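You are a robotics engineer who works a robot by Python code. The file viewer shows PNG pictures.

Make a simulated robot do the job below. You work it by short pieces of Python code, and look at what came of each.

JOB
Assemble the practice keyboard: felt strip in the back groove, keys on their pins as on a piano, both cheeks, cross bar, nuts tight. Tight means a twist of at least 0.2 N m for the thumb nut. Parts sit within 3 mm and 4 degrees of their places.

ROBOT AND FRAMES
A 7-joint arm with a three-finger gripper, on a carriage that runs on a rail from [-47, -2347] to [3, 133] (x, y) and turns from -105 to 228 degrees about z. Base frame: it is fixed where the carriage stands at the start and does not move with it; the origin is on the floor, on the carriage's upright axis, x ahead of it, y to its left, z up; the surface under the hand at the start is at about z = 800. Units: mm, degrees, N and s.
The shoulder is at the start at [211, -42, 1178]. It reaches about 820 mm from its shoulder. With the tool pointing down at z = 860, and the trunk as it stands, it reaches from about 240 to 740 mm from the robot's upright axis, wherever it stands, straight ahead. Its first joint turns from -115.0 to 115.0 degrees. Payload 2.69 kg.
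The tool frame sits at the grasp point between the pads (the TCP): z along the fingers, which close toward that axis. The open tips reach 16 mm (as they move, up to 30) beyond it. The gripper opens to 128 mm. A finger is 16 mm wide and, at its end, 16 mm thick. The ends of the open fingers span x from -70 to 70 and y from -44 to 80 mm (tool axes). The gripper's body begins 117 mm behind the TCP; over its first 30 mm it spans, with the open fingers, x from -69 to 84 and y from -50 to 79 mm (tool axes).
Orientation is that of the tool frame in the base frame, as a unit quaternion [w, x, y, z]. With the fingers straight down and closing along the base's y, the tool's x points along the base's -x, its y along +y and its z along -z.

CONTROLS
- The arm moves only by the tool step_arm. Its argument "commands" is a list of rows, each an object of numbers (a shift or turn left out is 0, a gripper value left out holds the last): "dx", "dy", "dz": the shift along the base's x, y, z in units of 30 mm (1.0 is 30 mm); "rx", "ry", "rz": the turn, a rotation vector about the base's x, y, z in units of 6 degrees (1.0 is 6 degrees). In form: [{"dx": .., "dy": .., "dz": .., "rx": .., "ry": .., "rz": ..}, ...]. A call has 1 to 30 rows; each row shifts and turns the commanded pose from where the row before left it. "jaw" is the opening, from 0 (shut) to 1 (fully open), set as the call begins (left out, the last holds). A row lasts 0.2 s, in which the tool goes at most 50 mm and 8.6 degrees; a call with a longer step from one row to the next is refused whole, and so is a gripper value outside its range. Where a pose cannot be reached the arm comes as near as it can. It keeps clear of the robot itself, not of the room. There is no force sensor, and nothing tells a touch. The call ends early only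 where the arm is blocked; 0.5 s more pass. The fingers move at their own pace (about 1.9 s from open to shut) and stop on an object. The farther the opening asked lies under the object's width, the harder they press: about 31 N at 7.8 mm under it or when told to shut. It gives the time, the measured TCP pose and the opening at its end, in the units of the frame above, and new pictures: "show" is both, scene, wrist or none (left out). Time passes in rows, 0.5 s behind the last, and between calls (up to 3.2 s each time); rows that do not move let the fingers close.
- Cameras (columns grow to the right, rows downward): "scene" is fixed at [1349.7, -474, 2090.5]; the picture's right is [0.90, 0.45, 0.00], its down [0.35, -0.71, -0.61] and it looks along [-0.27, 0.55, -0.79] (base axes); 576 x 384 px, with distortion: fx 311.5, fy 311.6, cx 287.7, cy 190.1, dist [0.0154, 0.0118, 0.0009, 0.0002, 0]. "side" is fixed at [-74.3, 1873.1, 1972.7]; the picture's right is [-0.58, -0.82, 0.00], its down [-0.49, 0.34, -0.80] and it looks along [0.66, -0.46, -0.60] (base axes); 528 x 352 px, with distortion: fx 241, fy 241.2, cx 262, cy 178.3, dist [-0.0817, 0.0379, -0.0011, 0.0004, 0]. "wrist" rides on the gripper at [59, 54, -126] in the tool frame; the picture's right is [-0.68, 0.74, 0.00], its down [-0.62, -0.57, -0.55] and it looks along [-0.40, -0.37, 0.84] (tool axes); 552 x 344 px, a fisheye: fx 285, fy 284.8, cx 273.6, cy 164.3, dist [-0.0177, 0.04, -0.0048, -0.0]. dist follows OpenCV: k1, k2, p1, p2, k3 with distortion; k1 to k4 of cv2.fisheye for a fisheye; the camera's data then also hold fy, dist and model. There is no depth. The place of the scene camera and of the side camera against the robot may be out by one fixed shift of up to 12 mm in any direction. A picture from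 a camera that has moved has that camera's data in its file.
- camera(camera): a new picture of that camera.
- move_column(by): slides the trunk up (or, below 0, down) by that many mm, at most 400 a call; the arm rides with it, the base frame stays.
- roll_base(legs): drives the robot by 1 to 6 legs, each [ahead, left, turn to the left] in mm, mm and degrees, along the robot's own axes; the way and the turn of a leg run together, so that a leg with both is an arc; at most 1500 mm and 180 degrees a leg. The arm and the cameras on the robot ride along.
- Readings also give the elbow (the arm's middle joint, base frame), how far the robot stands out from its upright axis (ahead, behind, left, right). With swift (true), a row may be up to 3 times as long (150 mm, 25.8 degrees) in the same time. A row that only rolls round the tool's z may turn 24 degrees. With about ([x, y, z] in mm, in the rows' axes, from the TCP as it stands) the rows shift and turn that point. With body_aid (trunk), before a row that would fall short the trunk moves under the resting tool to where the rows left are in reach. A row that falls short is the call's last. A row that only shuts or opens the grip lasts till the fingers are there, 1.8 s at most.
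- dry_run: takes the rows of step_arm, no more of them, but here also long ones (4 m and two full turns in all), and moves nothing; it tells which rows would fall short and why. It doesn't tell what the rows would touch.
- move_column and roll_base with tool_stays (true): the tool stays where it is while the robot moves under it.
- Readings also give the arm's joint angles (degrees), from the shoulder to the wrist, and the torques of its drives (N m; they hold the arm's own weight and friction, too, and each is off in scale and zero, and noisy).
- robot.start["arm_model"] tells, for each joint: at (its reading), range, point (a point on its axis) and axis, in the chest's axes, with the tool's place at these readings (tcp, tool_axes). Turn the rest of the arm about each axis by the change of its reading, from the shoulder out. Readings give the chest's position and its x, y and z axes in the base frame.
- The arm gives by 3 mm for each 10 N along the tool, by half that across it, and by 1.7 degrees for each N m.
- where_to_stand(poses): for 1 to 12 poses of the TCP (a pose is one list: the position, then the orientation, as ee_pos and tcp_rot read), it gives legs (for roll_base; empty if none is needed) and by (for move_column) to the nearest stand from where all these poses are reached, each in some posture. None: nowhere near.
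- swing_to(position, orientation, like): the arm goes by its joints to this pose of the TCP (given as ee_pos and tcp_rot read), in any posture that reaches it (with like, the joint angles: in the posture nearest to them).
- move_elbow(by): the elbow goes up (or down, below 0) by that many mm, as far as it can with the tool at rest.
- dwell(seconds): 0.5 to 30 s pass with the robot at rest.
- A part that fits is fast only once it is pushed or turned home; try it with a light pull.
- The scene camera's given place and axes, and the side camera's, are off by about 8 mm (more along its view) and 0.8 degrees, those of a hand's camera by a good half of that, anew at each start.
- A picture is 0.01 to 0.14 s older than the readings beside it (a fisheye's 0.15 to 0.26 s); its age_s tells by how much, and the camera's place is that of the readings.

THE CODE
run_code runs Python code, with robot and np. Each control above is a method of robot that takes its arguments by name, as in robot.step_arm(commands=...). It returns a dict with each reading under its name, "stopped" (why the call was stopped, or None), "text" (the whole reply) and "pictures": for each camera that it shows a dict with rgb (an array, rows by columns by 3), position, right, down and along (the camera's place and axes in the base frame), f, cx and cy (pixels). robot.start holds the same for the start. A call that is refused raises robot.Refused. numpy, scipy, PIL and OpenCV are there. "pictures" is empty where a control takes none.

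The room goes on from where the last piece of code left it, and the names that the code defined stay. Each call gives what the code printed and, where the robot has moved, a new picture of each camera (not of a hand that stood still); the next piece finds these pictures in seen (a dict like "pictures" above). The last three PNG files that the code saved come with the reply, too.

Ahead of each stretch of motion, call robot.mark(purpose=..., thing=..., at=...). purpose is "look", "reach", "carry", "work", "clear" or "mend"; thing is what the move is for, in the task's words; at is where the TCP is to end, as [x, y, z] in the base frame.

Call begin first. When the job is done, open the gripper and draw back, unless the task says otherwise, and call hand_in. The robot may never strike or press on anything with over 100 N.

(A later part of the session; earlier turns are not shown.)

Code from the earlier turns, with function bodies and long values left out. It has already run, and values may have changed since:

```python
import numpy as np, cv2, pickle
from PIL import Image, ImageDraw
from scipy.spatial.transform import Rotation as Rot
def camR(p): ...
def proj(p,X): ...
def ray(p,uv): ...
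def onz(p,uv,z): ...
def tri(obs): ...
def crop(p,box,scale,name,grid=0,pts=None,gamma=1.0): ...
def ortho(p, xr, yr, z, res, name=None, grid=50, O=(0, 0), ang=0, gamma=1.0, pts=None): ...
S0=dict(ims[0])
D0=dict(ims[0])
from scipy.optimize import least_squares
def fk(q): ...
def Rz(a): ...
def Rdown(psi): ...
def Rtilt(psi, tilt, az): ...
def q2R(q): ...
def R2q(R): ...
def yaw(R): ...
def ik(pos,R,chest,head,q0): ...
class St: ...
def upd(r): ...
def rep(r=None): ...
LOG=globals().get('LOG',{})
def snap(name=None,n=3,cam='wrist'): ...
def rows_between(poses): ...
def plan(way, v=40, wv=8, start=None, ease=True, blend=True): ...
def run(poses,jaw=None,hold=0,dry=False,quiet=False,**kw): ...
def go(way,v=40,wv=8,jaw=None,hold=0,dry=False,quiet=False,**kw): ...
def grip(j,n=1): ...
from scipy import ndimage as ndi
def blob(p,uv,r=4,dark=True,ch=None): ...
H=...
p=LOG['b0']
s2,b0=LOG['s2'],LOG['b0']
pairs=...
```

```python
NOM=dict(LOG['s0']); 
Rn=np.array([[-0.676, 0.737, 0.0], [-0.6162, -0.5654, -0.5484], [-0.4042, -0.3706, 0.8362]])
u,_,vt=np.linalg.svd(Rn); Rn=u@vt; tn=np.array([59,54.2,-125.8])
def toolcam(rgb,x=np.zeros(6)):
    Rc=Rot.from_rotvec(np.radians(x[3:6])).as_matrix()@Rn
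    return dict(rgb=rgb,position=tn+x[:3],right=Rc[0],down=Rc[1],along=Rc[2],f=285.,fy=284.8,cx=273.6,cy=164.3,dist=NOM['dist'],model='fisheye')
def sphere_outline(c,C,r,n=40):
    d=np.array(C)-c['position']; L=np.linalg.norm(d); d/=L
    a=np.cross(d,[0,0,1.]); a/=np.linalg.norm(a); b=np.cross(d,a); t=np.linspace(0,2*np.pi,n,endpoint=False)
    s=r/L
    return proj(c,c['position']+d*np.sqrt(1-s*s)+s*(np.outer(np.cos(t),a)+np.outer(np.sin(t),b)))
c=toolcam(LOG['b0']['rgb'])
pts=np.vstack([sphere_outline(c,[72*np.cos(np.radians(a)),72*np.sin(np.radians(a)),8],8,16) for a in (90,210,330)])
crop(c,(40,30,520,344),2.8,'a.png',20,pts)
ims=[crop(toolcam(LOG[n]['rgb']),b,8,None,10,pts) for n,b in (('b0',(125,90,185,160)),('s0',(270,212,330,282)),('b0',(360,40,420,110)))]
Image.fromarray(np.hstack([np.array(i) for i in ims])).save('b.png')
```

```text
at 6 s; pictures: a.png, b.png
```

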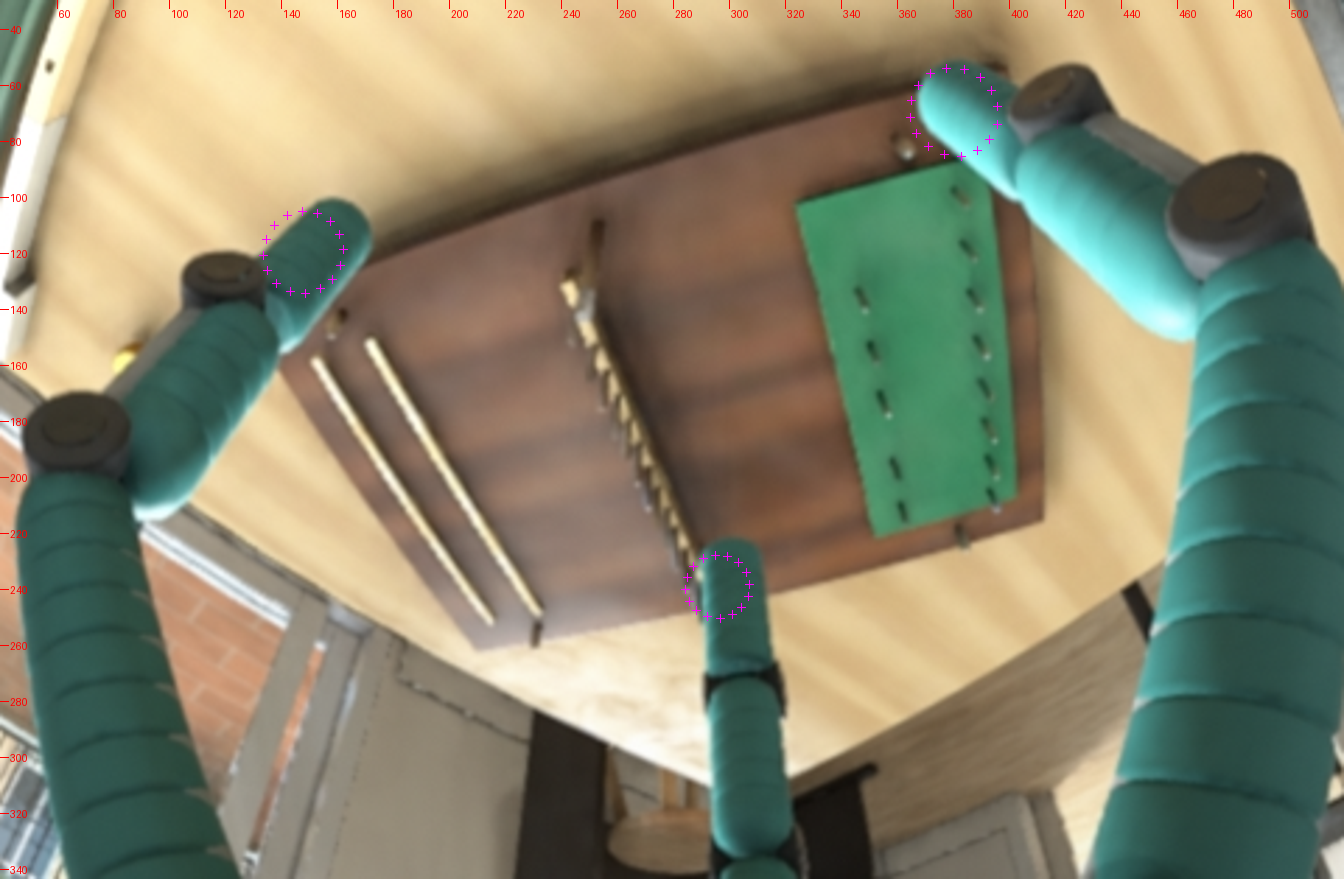

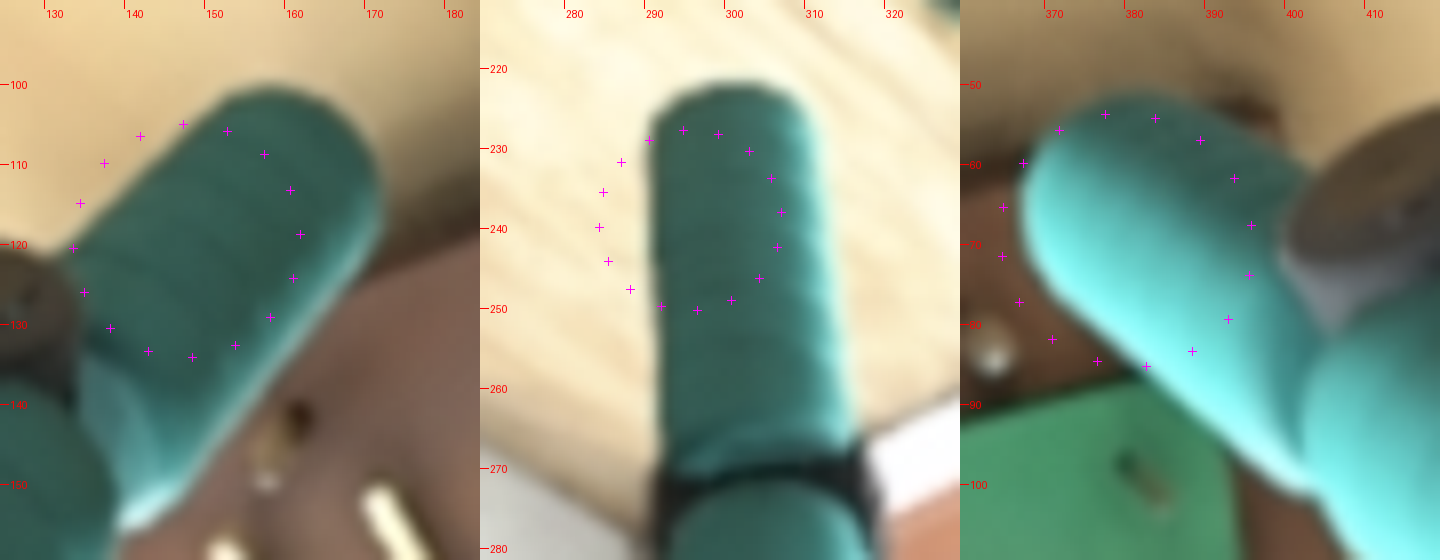

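```python
r=robot.camera(camera='wrist'); print([k for k in r])
tn=np.array([59,54.4,-125.9])
def toolpose(p):
    Rc=camR(p); u,_,vt=np.linalg.svd(Rc); Rc=u@vt
    R=Rc.T@Rn
    return np.asarray(p['position'])-R@tn, R
for n in LOG:
    t,R=toolpose(LOG[n]); print(n,t-LOG[n]['tcp'],np.degrees(Rot.from_matrix(R@LOG[n]['R'].T).as_rotvec()))
# finger mask for open hand
def fingermask(rgb):
    hsv=cv2.cvtColor(rgb,cv2.COLOR_RGB2HSV)
    return hsv
stack=np.array([LOG[n]['rgb'] for n in LOG]).astype(float)
m=np.zeros((344,552),np.uint8)
cv2.fillPoly(m,[np.array([(160,95),(178,112),(145,162),(95,222),(130,344),(55,344),(40,180),(95,130),(110,115)]),np.array([(283,218),(318,218),(332,344),(288,344)]),np.array([(362,50),(430,48),(510,85),(530,140),(525,344),(428,344),(455,160),(400,110),(362,75)])],255)
FM=255-m
sift=cv2.SIFT_create(contrastThreshold=0.012,nOctaveLayers=4)
KP={}
def feats(n,mask=None):
    g=cv2.cvtColor(LOG[n]['rgb'],cv2.COLOR_RGB2GRAY); g=cv2.resize(g,None,fx=2,fy=2,interpolation=cv2.INTER_CUBIC)
    k,d=sift.detectAndCompute(g,cv2.resize(FM if mask is None else mask,None,fx=2,fy=2))
    KP[n]=(np.array([(np.array(a.pt)-0.25+.5)/2-.5 for a in k]),d,np.array([a.size/2 for a in k]))
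for n in LOG: feats(n)
def match(a,b,ratio=0.8,tol=5):
    bf=cv2.BFMatcher(); out=[]
    for m1,m2 in bf.knnMatch(KP[a][1],KP[b][1],k=2):
        if m1.distance<ratio*m2.distance and KP[a][2][m1.queryIdx]<9:
            ua,ub=KP[a][0][m1.queryIdx],KP[b][0][m1.trainIdx]
            X,e=tri([(LOG[a],ua),(LOG[b],ub)])
            if np.abs(e).max()<tol and X[2]>-300: out.append((ua,ub,X))
    return out
MT={}
for a,b in (('s0','s1'),('s1','s2'),('s0','s2'),('s2','b0'),('s1','b0')):
    MT[a,b]=match(a,b); print(a,b,len(MT[a,b]))
im=np.hstack([LOG['s2']['rgb'],LOG['b0']['rgb']]).copy()
for ua,ub,X in MT['s2','b0']: cv2.line(im,tuple(int(x) for x in ua),(int(ub[0])+552,int(ub[1])),(255,0,0),1)
im2=np.hstack([LOG['s1']['rgb'],LOG['s2']['rgb']]).copy()
for ua,ub,X in MT['s1','s2']: cv2.line(im2,tuple(int(x) for x in ua),(int(ub[0])+552,int(ub[1])),(255,0,0),1)
Image.fromarray(np.vstack([im,im2])).save('a.png')
```

```text
['stopped', 'text', 'taken', 'pictures']
s0 [ 0.01  0.11 -0.  ] [ 0. -0.  0.]
s1 [-0.25 -0.67 -0.56] [-0.07 -0.08  0.08]
s2 [-1.14  1.23  0.12] [ 0.19 -0.09 -0.08]
b0 [-0.45 -0.58 -0.36] [-0.11  0.05  0.03]
s0 s1 411
s1 s2 124
s0 s2 103
s2 b0 19
s1 b0 6
at 6 s; pictures: a.png
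```

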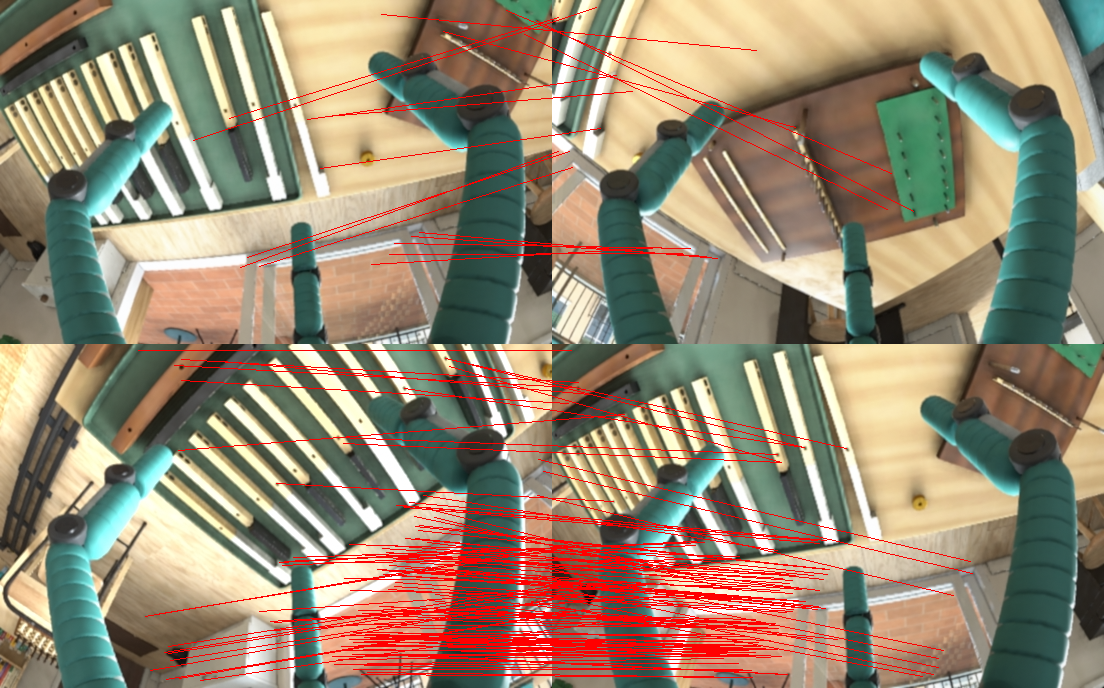

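```python
lib5=r'''
from scipy.sparse import lil_matrix
def toolpose(p):
    Rc=camR(p); u,_,vt=np.linalg.svd(Rc); Rc=u@vt
    R=Rc.T@Rn
    return np.asarray(p['position'])-R@tn, R
def mkcam(p,x=None,dp=None):
    x=HE if x is None else x
    t,R=toolpose(p)
    if dp is not None:
        t=t+dp[:3]; R=Rot.from_rotvec(np.radians(dp[3:])).as_matrix()@R
    Rc=Rot.from_rotvec(np.radians(x[3:6])).as_matrix()@Rn@R.T
    q=dict(p); q.update(position=t+R@(tn+x[:3]),right=Rc[0],down=Rc[1],along=Rc[2],T=t,RT=R)
    return q
def ba(tracks,x0,sp=0.4,sr=0.08,extra=None,nextra=0,e0=None,verbose=True):
    # tracks: list of (dict view->uv, sigma)
    views=sorted({v for t,_ in tracks for v in t}); vi={v:i for i,v in enumerate(views)}; nv=len(views)
    cams={v:mkcam(LOG[v],x0) for v in views}
    X0=np.array([tri([(cams[v],uv) for v,uv in t.items()])[0] for t,_ in tracks])
    ob={v:[(i,t[v],s) for i,(t,s) in enumerate(tracks) if v in t] for v in views}
    idx={v:np.array([o[0] for o in ob[v]]) for v in views}; uv={v:np.array([o[1] for o in ob[v]],float) for v in views}; sg={v:np.array([o[2] for o in ob[v]]) for v in views}
    ng=6+6*nv+nextra
    g=np.r_[x0,np.zeros(6*nv),[] if e0 is None else e0]; X=X0.copy()
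    def resv(g,X,v):
        c=mkcam(LOG[v],g[:6],g[6+6*vi[v]:12+6*vi[v]]); return (proj(c,X[idx[v]])-uv[v])/sg[v][:,None]
    def prior(g):
        r=[g[:3]/4,g[3:6]/0.5,(g[6:6+6*nv].reshape(-1,6)/np.r_[[sp]*3,[sr]*3]).ravel()]
        if extra: r.append(extra(g[:6],g[6+6*nv:]))
        return np.concatenate(r)
    for it in range(12):
        U=np.zeros((ng,ng)); bg=np.zeros(ng); V=np.zeros((len(X),3,3)); bx=np.zeros((len(X),3)); Wm=np.zeros((len(X),ng,3)); rs=[]
        for v in views:
            r=resv(g,X,v); rs.append(np.linalg.norm(r*sg[v][:,None],axis=1))
            w=1/np.sqrt(1+(r**2).sum(1)/(4 if it>2 else 100))
            Jg=np.zeros((len(r),2,ng)); Jx=np.zeros((len(r),2,3))
            for k in list(range(6))+list(range(6+6*vi[v],12+6*vi[v])):
                gg=g.copy(); gg[k]+=1e-3; Jg[:,:,k]=(resv(gg,X,v)-r)/1e-3
            for k in range(3):
                XX=X.copy(); XX[:,k]+=1e-2; Jx[:,:,k]=(resv(g,XX,v)-r)/1e-2
            Jg*=w[:,None,None]; Jx*=w[:,None,None]; r=r*w[:,None]
            U+=np.einsum('nij,nik->jk',Jg,Jg); bg+=np.einsum('nij,ni->j',Jg,r)
            V[idx[v]]+=np.einsum('nij,nik->njk',Jx,Jx); bx[idx[v]]+=np.einsum('nij,ni->nj',Jx,r); Wm[idx[v]]+=np.einsum('nij,nik->njk',Jg,Jx)
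        r=prior(g); J=np.array([(prior(g+1e-3*e)-r)/1e-3 for e in np.eye(ng)]).T
        U+=J.T@J; bg+=J.T@r
        Vi=np.linalg.inv(V+1e-5*np.eye(3)); Y=Wm@Vi
        Sm=U-np.einsum('njk,nlk->jl',Y,Wm); dg=-np.linalg.solve(Sm,bg-np.einsum('njk,nk->j',Y,bx))
        dX=-np.einsum('njk,nk->nj',Vi,bx+np.einsum('njk,j->nk',Wm,dg))
        g+=dg; X+=dX
    sd=np.sqrt(np.diag(np.linalg.inv(Sm)))
    if verbose:
        print('HE',g[:6],'sd',sd[:6],'median px',np.median(np.concatenate(rs)).round(2))
        for v in views: print('  ',v,g[6+6*vi[v]:12+6*vi[v]],len(idx[v]))
        if nextra: print('extra',g[6+6*nv:],sd[6+6*nv:])
    return g[:6],{v:g[6+6*vi[v]:12+6*vi[v]] for v in views},X
'''
open('lib5.py','w').write(lib5); exec(lib5)
HE=np.zeros(6)
H['k0']={'s0':blob(LOG['s0'],(277.5,139),2),'s1':np.array([220.5,183.6])}
H['k11']['b0']=blob(b0,(27,17),3); H['k12']['b0']=blob(b0,(57,53),3); H['k11']['s1']=np.array([465,0.3])
man=[({k:np.array(v,float) for k,v in d.items()},0.25) for n,d in H.items() if len(d)>1 and n!='k0']
names=[n for n,d in H.items() if len(d)>1 and n!='k0']
for k,(a,b) in pairs.items():
    if k[0]!='k': man.append(({'s2':a,'b0':b},0.6)); names.append(k)
auto=[({a:m[0],b:m[1]},0.4) for (a,b),ms in MT.items() for m in ms if m[2][2]<900]
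x,dp,X=ba(man+auto,np.zeros(6))
for n,xx in zip(names,X): print(n,xx)
c=toolcam(LOG['b0']['rgb'],x)
pts=np.vstack([sphere_outline(c,[72*np.cos(np.radians(a)),72*np.sin(np.radians(a)),8],8,16) for a in (90,210,330)])
ims=[crop(toolcam(LOG[n]['rgb']),b,8,None,10,pts) for n,b in (('b0',(125,90,185,160)),('s0',(270,212,330,282)),('b0',(360,40,420,110)))]
Image.fromarray(np.hstack([np.array(i) for i in ims])).save('b.png')
```

```text
HE [-6.65 -4.1   0.13  0.32  0.82  0.17] sd [2.02 1.44 3.82 0.11 0.09 0.11] median px 0.1
   b0 [-0.06  0.13 -0.13 -0.01 -0.07  0.09] 34
   s0 [ 0.    0.04  0.24 -0.11 -0.05  0.15] 511
   s1 [ 0.03  0.08 -0.32  0.02  0.03  0.03] 540
   s2 [ 0.03 -0.24  0.21  0.12  0.1  -0.29] 256
k1 [ 708.27 -290.28  822.69]
k2 [ 709.35 -245.13  821.76]
k3 [ 710.45 -204.95  820.56]
k4 [ 710.87 -169.48  821.01]
k6 [712.53 -88.53 820.3 ]
k7 [712.99 -48.09 820.44]
k9 [718.53  35.45 810.13]
k10 [719.88 118.4  809.69]
k11 [719.08 156.36 818.15]
k12 [731.26 222.09 821.6 ]
ch1a [ 490.4  -292.26  839.06]
ch1b [ 491.12 -173.94  828.47]
studfoot [639.58 450.77 819.19]
studtop [639.81 451.74 887.49]
rail near top [660.79 454.74 831.42]
felt far back [670.78 657.6  824.43]
C# foot [645.42 643.42 828.94]
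D# foot [631.56 618.68 828.8 ]
balpin0 top [666.52 465.03 857.32]
at 6 s; pictures: b.png
```

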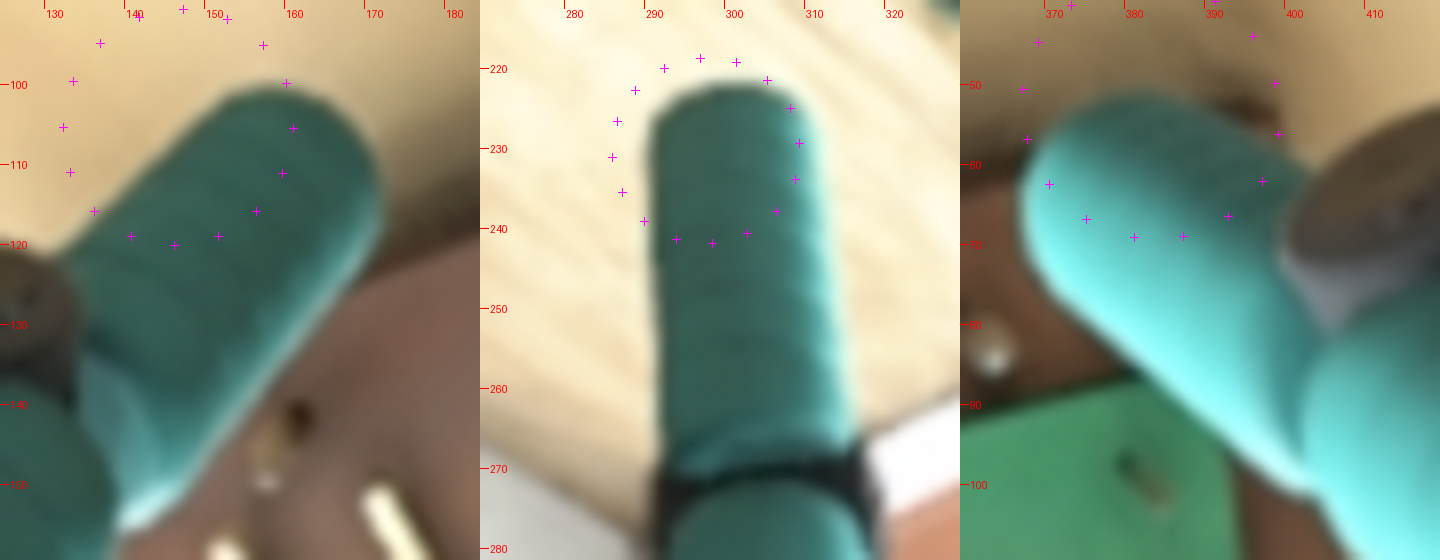

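```python
def edge_pts(rgb,poly,step=2.0,L=4,ch=0):
    # poly: rough outline (open polyline); returns subpixel edge points
    g=rgb[...,ch].astype(float); poly=np.array(poly,float)
    s=np.r_[0,np.cumsum(np.linalg.norm(np.diff(poly,axis=0),axis=1))]; ss=np.arange(0,s[-1],step)
    f=lambda t:np.c_[np.interp(t,s,poly[:,0]),np.interp(t,s,poly[:,1])]
    P=f(ss); T=f(ss+2)-f(ss-2); T/=np.linalg.norm(T,axis=1)[:,None]; N=np.c_[-T[:,1],T[:,0]]
    t=np.arange(-L,L+.01,.1); out=[]
    for p,n in zip(P,N):
        v=ndi.map_coordinates(g,[p[1]+t*n[1],p[0]+t*n[0]],order=3,prefilter=True)
        d=np.abs(np.gradient(v)); k=d.argmax()
        if 3<k<len(t)-4:
            w=np.clip(d-0.6*d[k],0,None)*(np.abs(t-t[k])<1.5); out.append(p+n*(w*t).sum()/w.sum())
    return np.array(out)
EL=edge_pts(LOG['b0']['rgb'],[(135,118),(150,103),(155,100),(161,100),(167,103),(171,109),(172,115),(170,121),(160,134),(150,147)])
EC=edge_pts(LOG['s0']['rgb'],[(292,262),(291,245),(291,228),(294,224),(300,222),(306,222),(310,226),(312,235),(314,250)])
ER=edge_pts(LOG['s2']['rgb'],[(392,94),(372,77),(368,71),(367,63),(371,56),(378,51.5),(385,52),(400,60)])
ims=[crop(toolcam(LOG[n]['rgb']),b,8,None,10,e) for n,b,e in (('b0',(125,90,185,160),EL),('s0',(270,212,330,282),EC),('s2',(360,40,420,110),ER))]
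Image.fromarray(np.hstack([np.array(i) for i in ims])).save('b.png')
def sdf_ray(o,D,az,rho,zt,r,e,tilt=0):
    a=np.radians(az); er=np.array([np.cos(a),np.sin(a),0]); et=np.array([-np.sin(a),np.cos(a),0]); ez=np.array([0,0,1.])
    tl=np.radians(tilt); ax=np.cos(tl)*ez-np.sin(tl)*er; e1=np.cos(tl)*er+np.sin(tl)*ez
    C=er*rho+ez*zt; M=np.array([e1,et,ax])
    t0=np.linalg.norm(C-o); ts=t0+np.arange(-50,15,0.25)
    Pp=(o+D[:,None,:]*ts[None,:,None]-C)@M.T
    q1=np.hypot(Pp[...,0],Pp[...,1])-(r-e); q2=Pp[...,2]+e
    d=np.hypot(np.maximum(q1,0),np.maximum(q2,0))+np.minimum(np.maximum(q1,q2),0)-e
    return d.min(1)
def fres(x,e):
    c=toolcam(None,x); c['position']=tn+x[:3]
    rho,r,ed,tilt=e[:4]
    out=[sdf_ray(c['position'],ray(c,E),az,rho,16,r,ed,tilt) for E,az in ((EL,330),(EC,210),(ER,90))]
    return np.r_[np.concatenate(out)/0.25,(rho-72.1)/0.5,tilt/1.0]
r=least_squares(lambda z:np.r_[fres(z[:6],z[6:]),z[:3]/4,z[3:6]/.5],np.r_[np.zeros(6),72,8,6,0],loss='soft_l1')
print(r.x,np.sqrt(np.mean(r.fun**2))*.25, np.sqrt(np.diag(np.linalg.inv(r.jac.T@r.jac))))
x,dp,X=ba(man+auto,r.x[:6],sp=0.6,sr=0.15,extra=fres,nextra=4,e0=r.x[6:])
for n,xx in zip(names,X): print(n,xx)
```

```text
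[ 0.97 -1.19 -2.27  0.21  0.78  0.14 71.88  7.45  2.32  1.29] 0.21086232425088372 [0.64 0.77 1.54 0.17 0.22 0.07 0.55 0.07 1.29 0.34]
HE [ 0.6  -1.05 -0.89  0.34  0.89  0.16] sd [0.48 0.45 1.19 0.1  0.09 0.04] median px 0.1
   b0 [-0.58  0.37  0.12  0.05 -0.06  0.02] 34
   s0 [-0.07  0.09  0.41 -0.12 -0.09  0.18] 511
   s1 [ 0.02  0.11 -0.39  0.   -0.01  0.06] 540
   s2 [ 0.63 -0.57 -0.15  0.06  0.1  -0.35] 256
extra [71.44  7.42  2.02  1.33] [0.47 0.06 1.   0.24]
k1 [ 700.94 -287.76  823.93]
k2 [ 702.03 -242.6   822.97]
k3 [ 703.13 -202.41  821.74]
k4 [ 703.56 -166.94  822.15]
k6 [705.23 -86.   821.38]
k7 [705.69 -45.58 821.49]
k9 [708.86  36.42 817.1 ]
k10 [710.3  118.13 816.48]
k11 [709.88 155.22 826.35]
k12 [720.48 220.47 831.95]
ch1a [ 483.04 -289.66  840.19]
ch1b [ 484.77 -169.59  835.33]
studfoot [630.78 440.98 833.77]
studtop [630.7  441.73 899.66]
rail near top [651.09 444.77 845.41]
felt far back [660.12 636.2  841.19]
C# foot [635.77 622.03 846.21]
D# foot [622.5  598.36 846.42]
balpin0 top [656.46 454.51 870.43]
at 6 s; pictures: b.png
```

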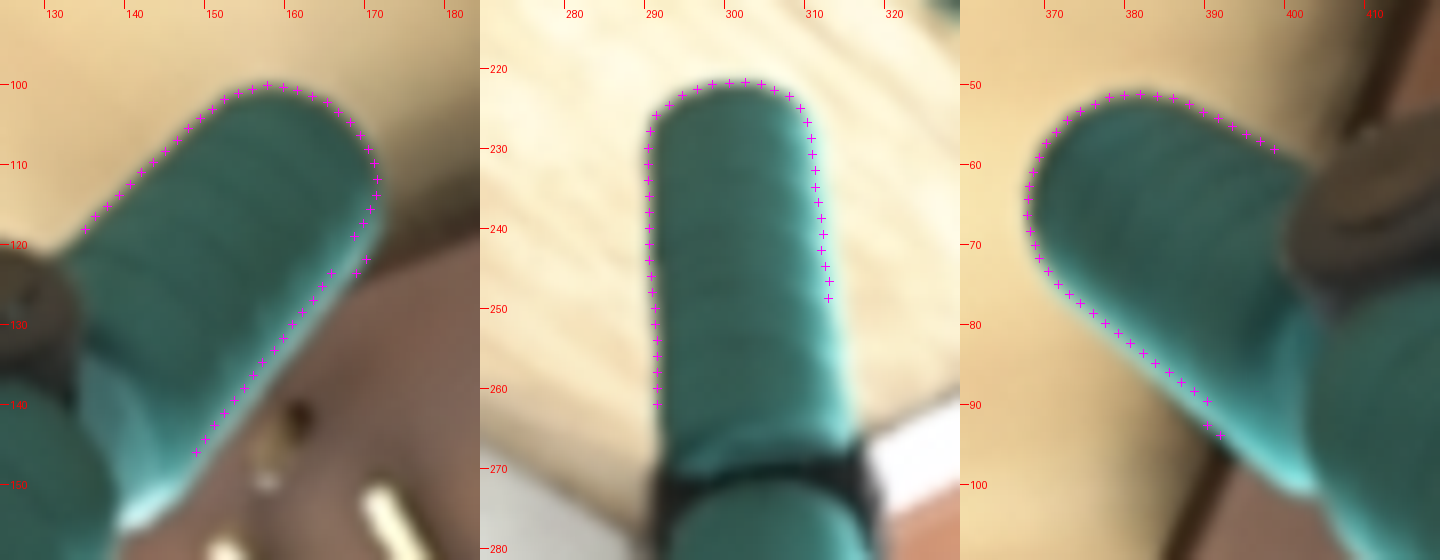

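```python
def chroma(rgb):
    f=rgb.astype(float); c=(f[...,1]+f[...,2]-2*f[...,0])/(f.sum(2)+30)*300
    return np.dstack([c,c,c])
EL=edge_pts(chroma(LOG['b0']['rgb']),[(135,118),(150,103),(155,100),(161,100),(167,103),(171,109),(172,115),(170,121),(160,134),(150,147)])
EC=edge_pts(chroma(LOG['s2']['rgb']),[(292,262),(291,245),(291,228),(294,224),(300,222),(306,222),(310,226),(312,235),(314,250)])
ER=edge_pts(chroma(LOG['s2']['rgb']),[(392,94),(372,77),(368,71),(367,63),(371,56),(378,51.5),(385,52),(400,60)])
r=least_squares(lambda z:np.r_[fres(z[:6],z[6:]),z[:3]/4,z[3:6]/.5],np.r_[np.zeros(6),72,8,6,0],loss='soft_l1')
print(r.x,np.sqrt(np.mean(r.fun**2))*.25)
HE,dp,X=ba(man+auto,r.x[:6],sp=0.6,sr=0.15,extra=fres,nextra=4,e0=r.x[6:])
c=mkcam(b0,HE,dp['b0'])
for z in (810,815,820): print(z,'dowel',onz(c,(359.5,79.5),z),'stud',onz(c,(253,109.5),z))
d=onz(c,(359.5,79.5),815)
robot.mark(purpose='reach',thing='keyboard base',at=[d[0],d[1],850])
go([([d[0],d[1],905],Rdown(210))],jaw=0.25)
p=snap('b1'); c=mkcam(p)
crop(p,(0,0,552,344),2.6,'a.png',50)
ortho(c,(450,900),(340,780),815,2.8,'b.png')
```

```text
[ 1.4  -2.15 -2.07  0.02  0.58  0.03 71.63  7.49  3.76 -0.42] 0.2903142132768746
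HE [ 1.07 -1.41  0.44  0.3   0.83  0.14] sd [0.49 0.44 1.19 0.1  0.09 0.04] median px 0.1
   b0 [-0.7   0.38  0.19  0.08 -0.12 -0.  ] 34
   s0 [-0.03  0.09  0.33 -0.14 -0.06  0.17] 511
   s1 [ 0.06  0.1  -0.38 -0.02  0.02  0.05] 540
   s2 [ 0.66 -0.56 -0.13  0.03  0.08 -0.37] 256
extra [71.16  7.45  1.94  0.02] [0.47 0.06 1.05 0.24]
810 dowel [533.74 505.27 810.  ] stud [638.78 445.46 810.  ]
815 dowel [533.73 503.16 815.  ] stud [636.95 444.37 815.  ]
820 dowel [533.72 501.04 820.  ] stud [635.13 443.29 820.  ]
t 8.0 p [534.1, 503.1, 906.9] yaw 210.02 z-axis [-0.08 -0.14] w 31.5 stop None
   q [-10.3, 5.3, 54.3, 84.2, -12.8, 48.5, -8.3] tq [-1.19, 1.54, -16.64, -5.39, -0.12, -0.12, -0.1] base [2.4, 130.3, 29.0] chest z 1198.4
   err [ 0.37 -0.06  1.9 ] [-0.14  0.08  0.02]
at 8 s; pictures: scene, wrist, side, a.png, b.png
```

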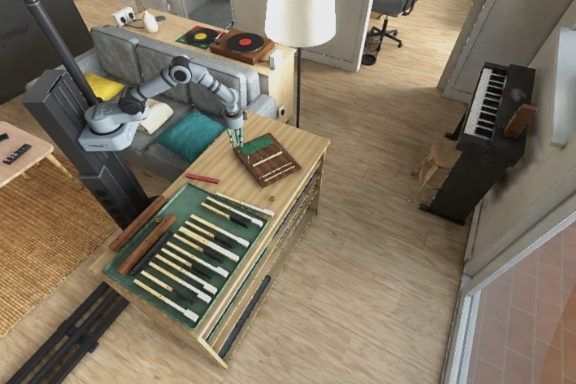

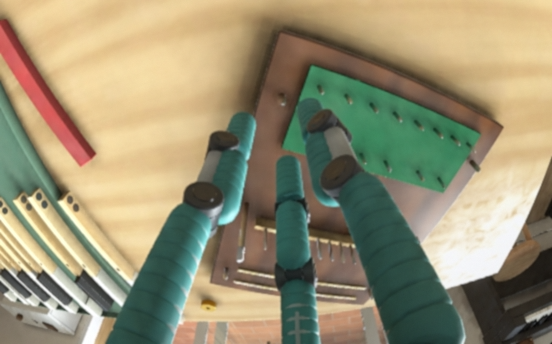

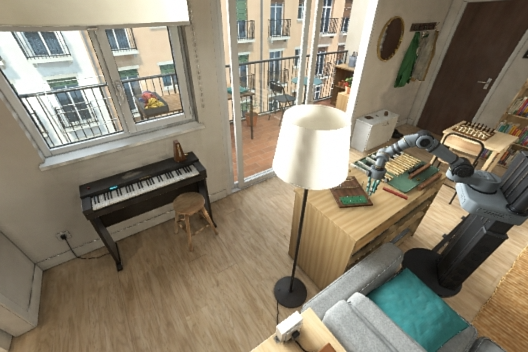

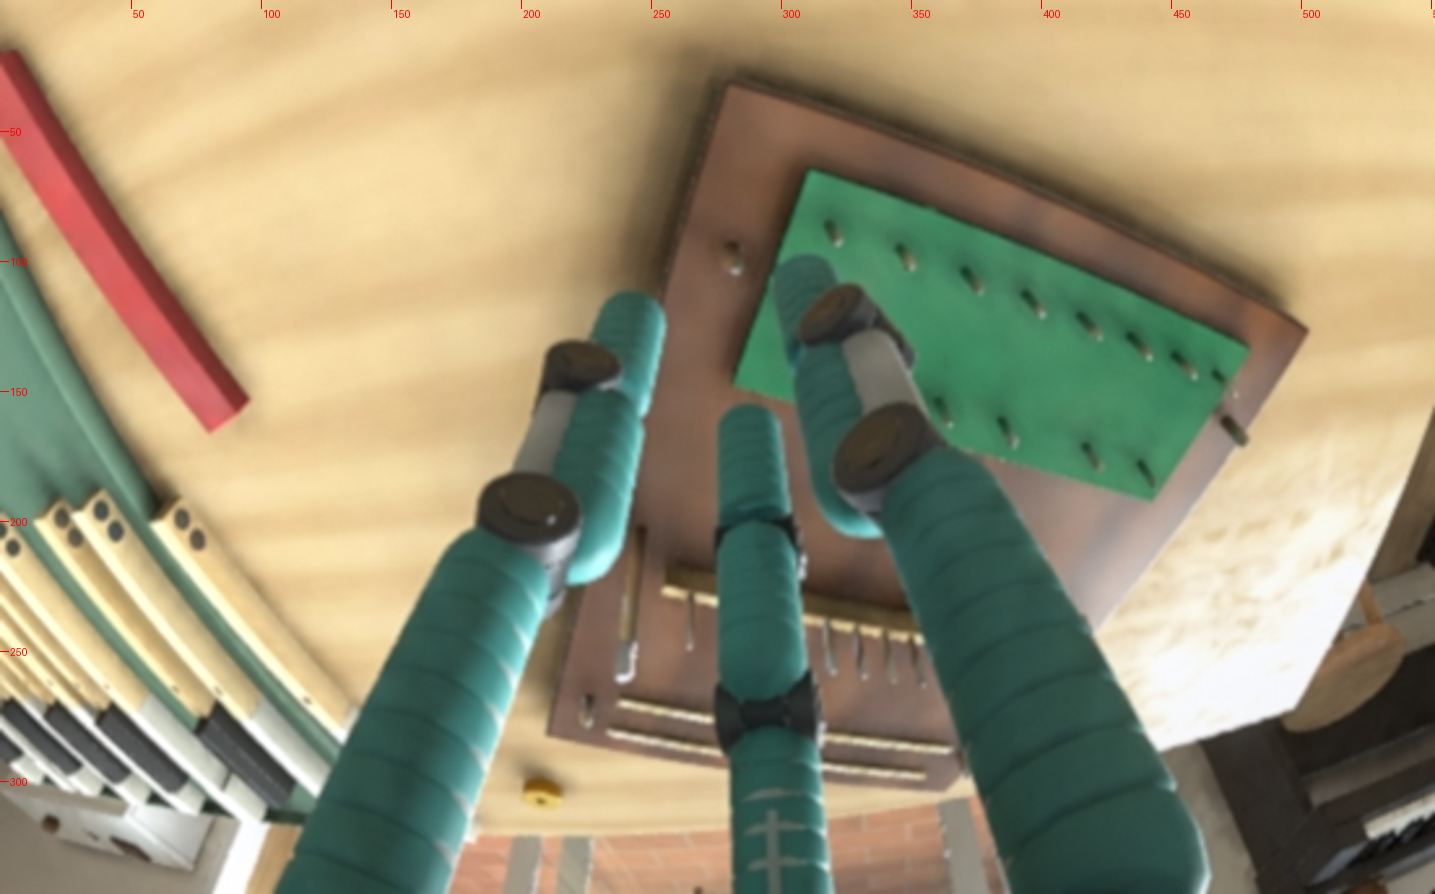

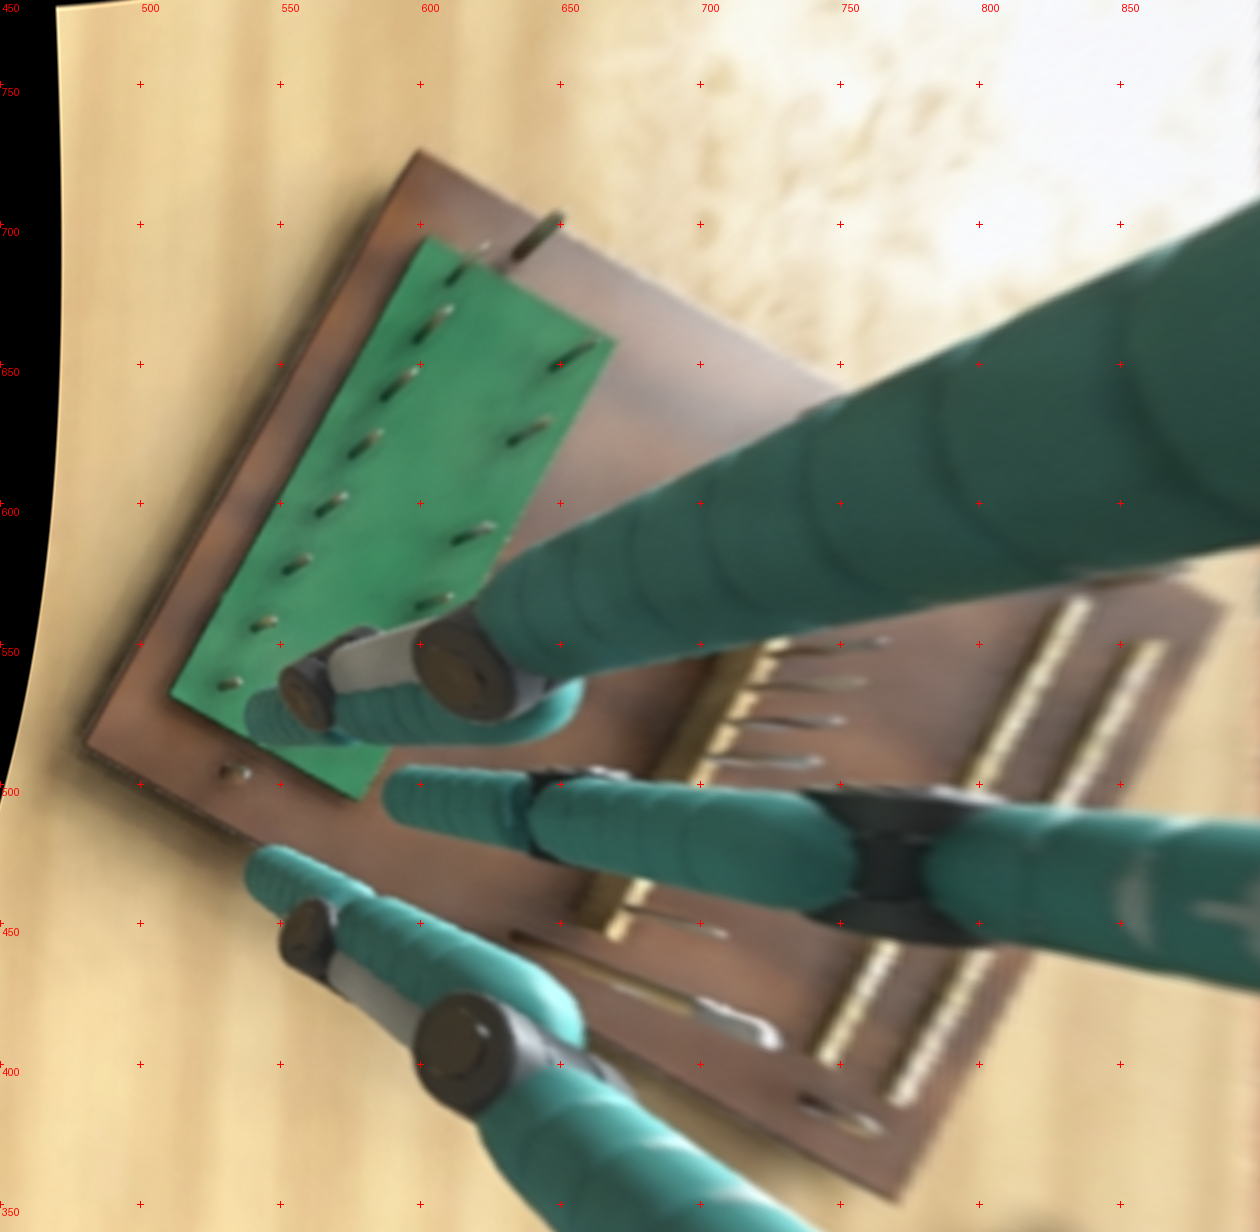

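```python
p=LOG['b1']
crop(p,(255,20,395,175),8,'a.png',10)
crop(p,(370,85,515,205),9,'b.png',10)
crop(p,(195,190,380,315),7.5,'c.png',10)
```

```text
at 8 s; pictures: a.png, b.png, c.png
```

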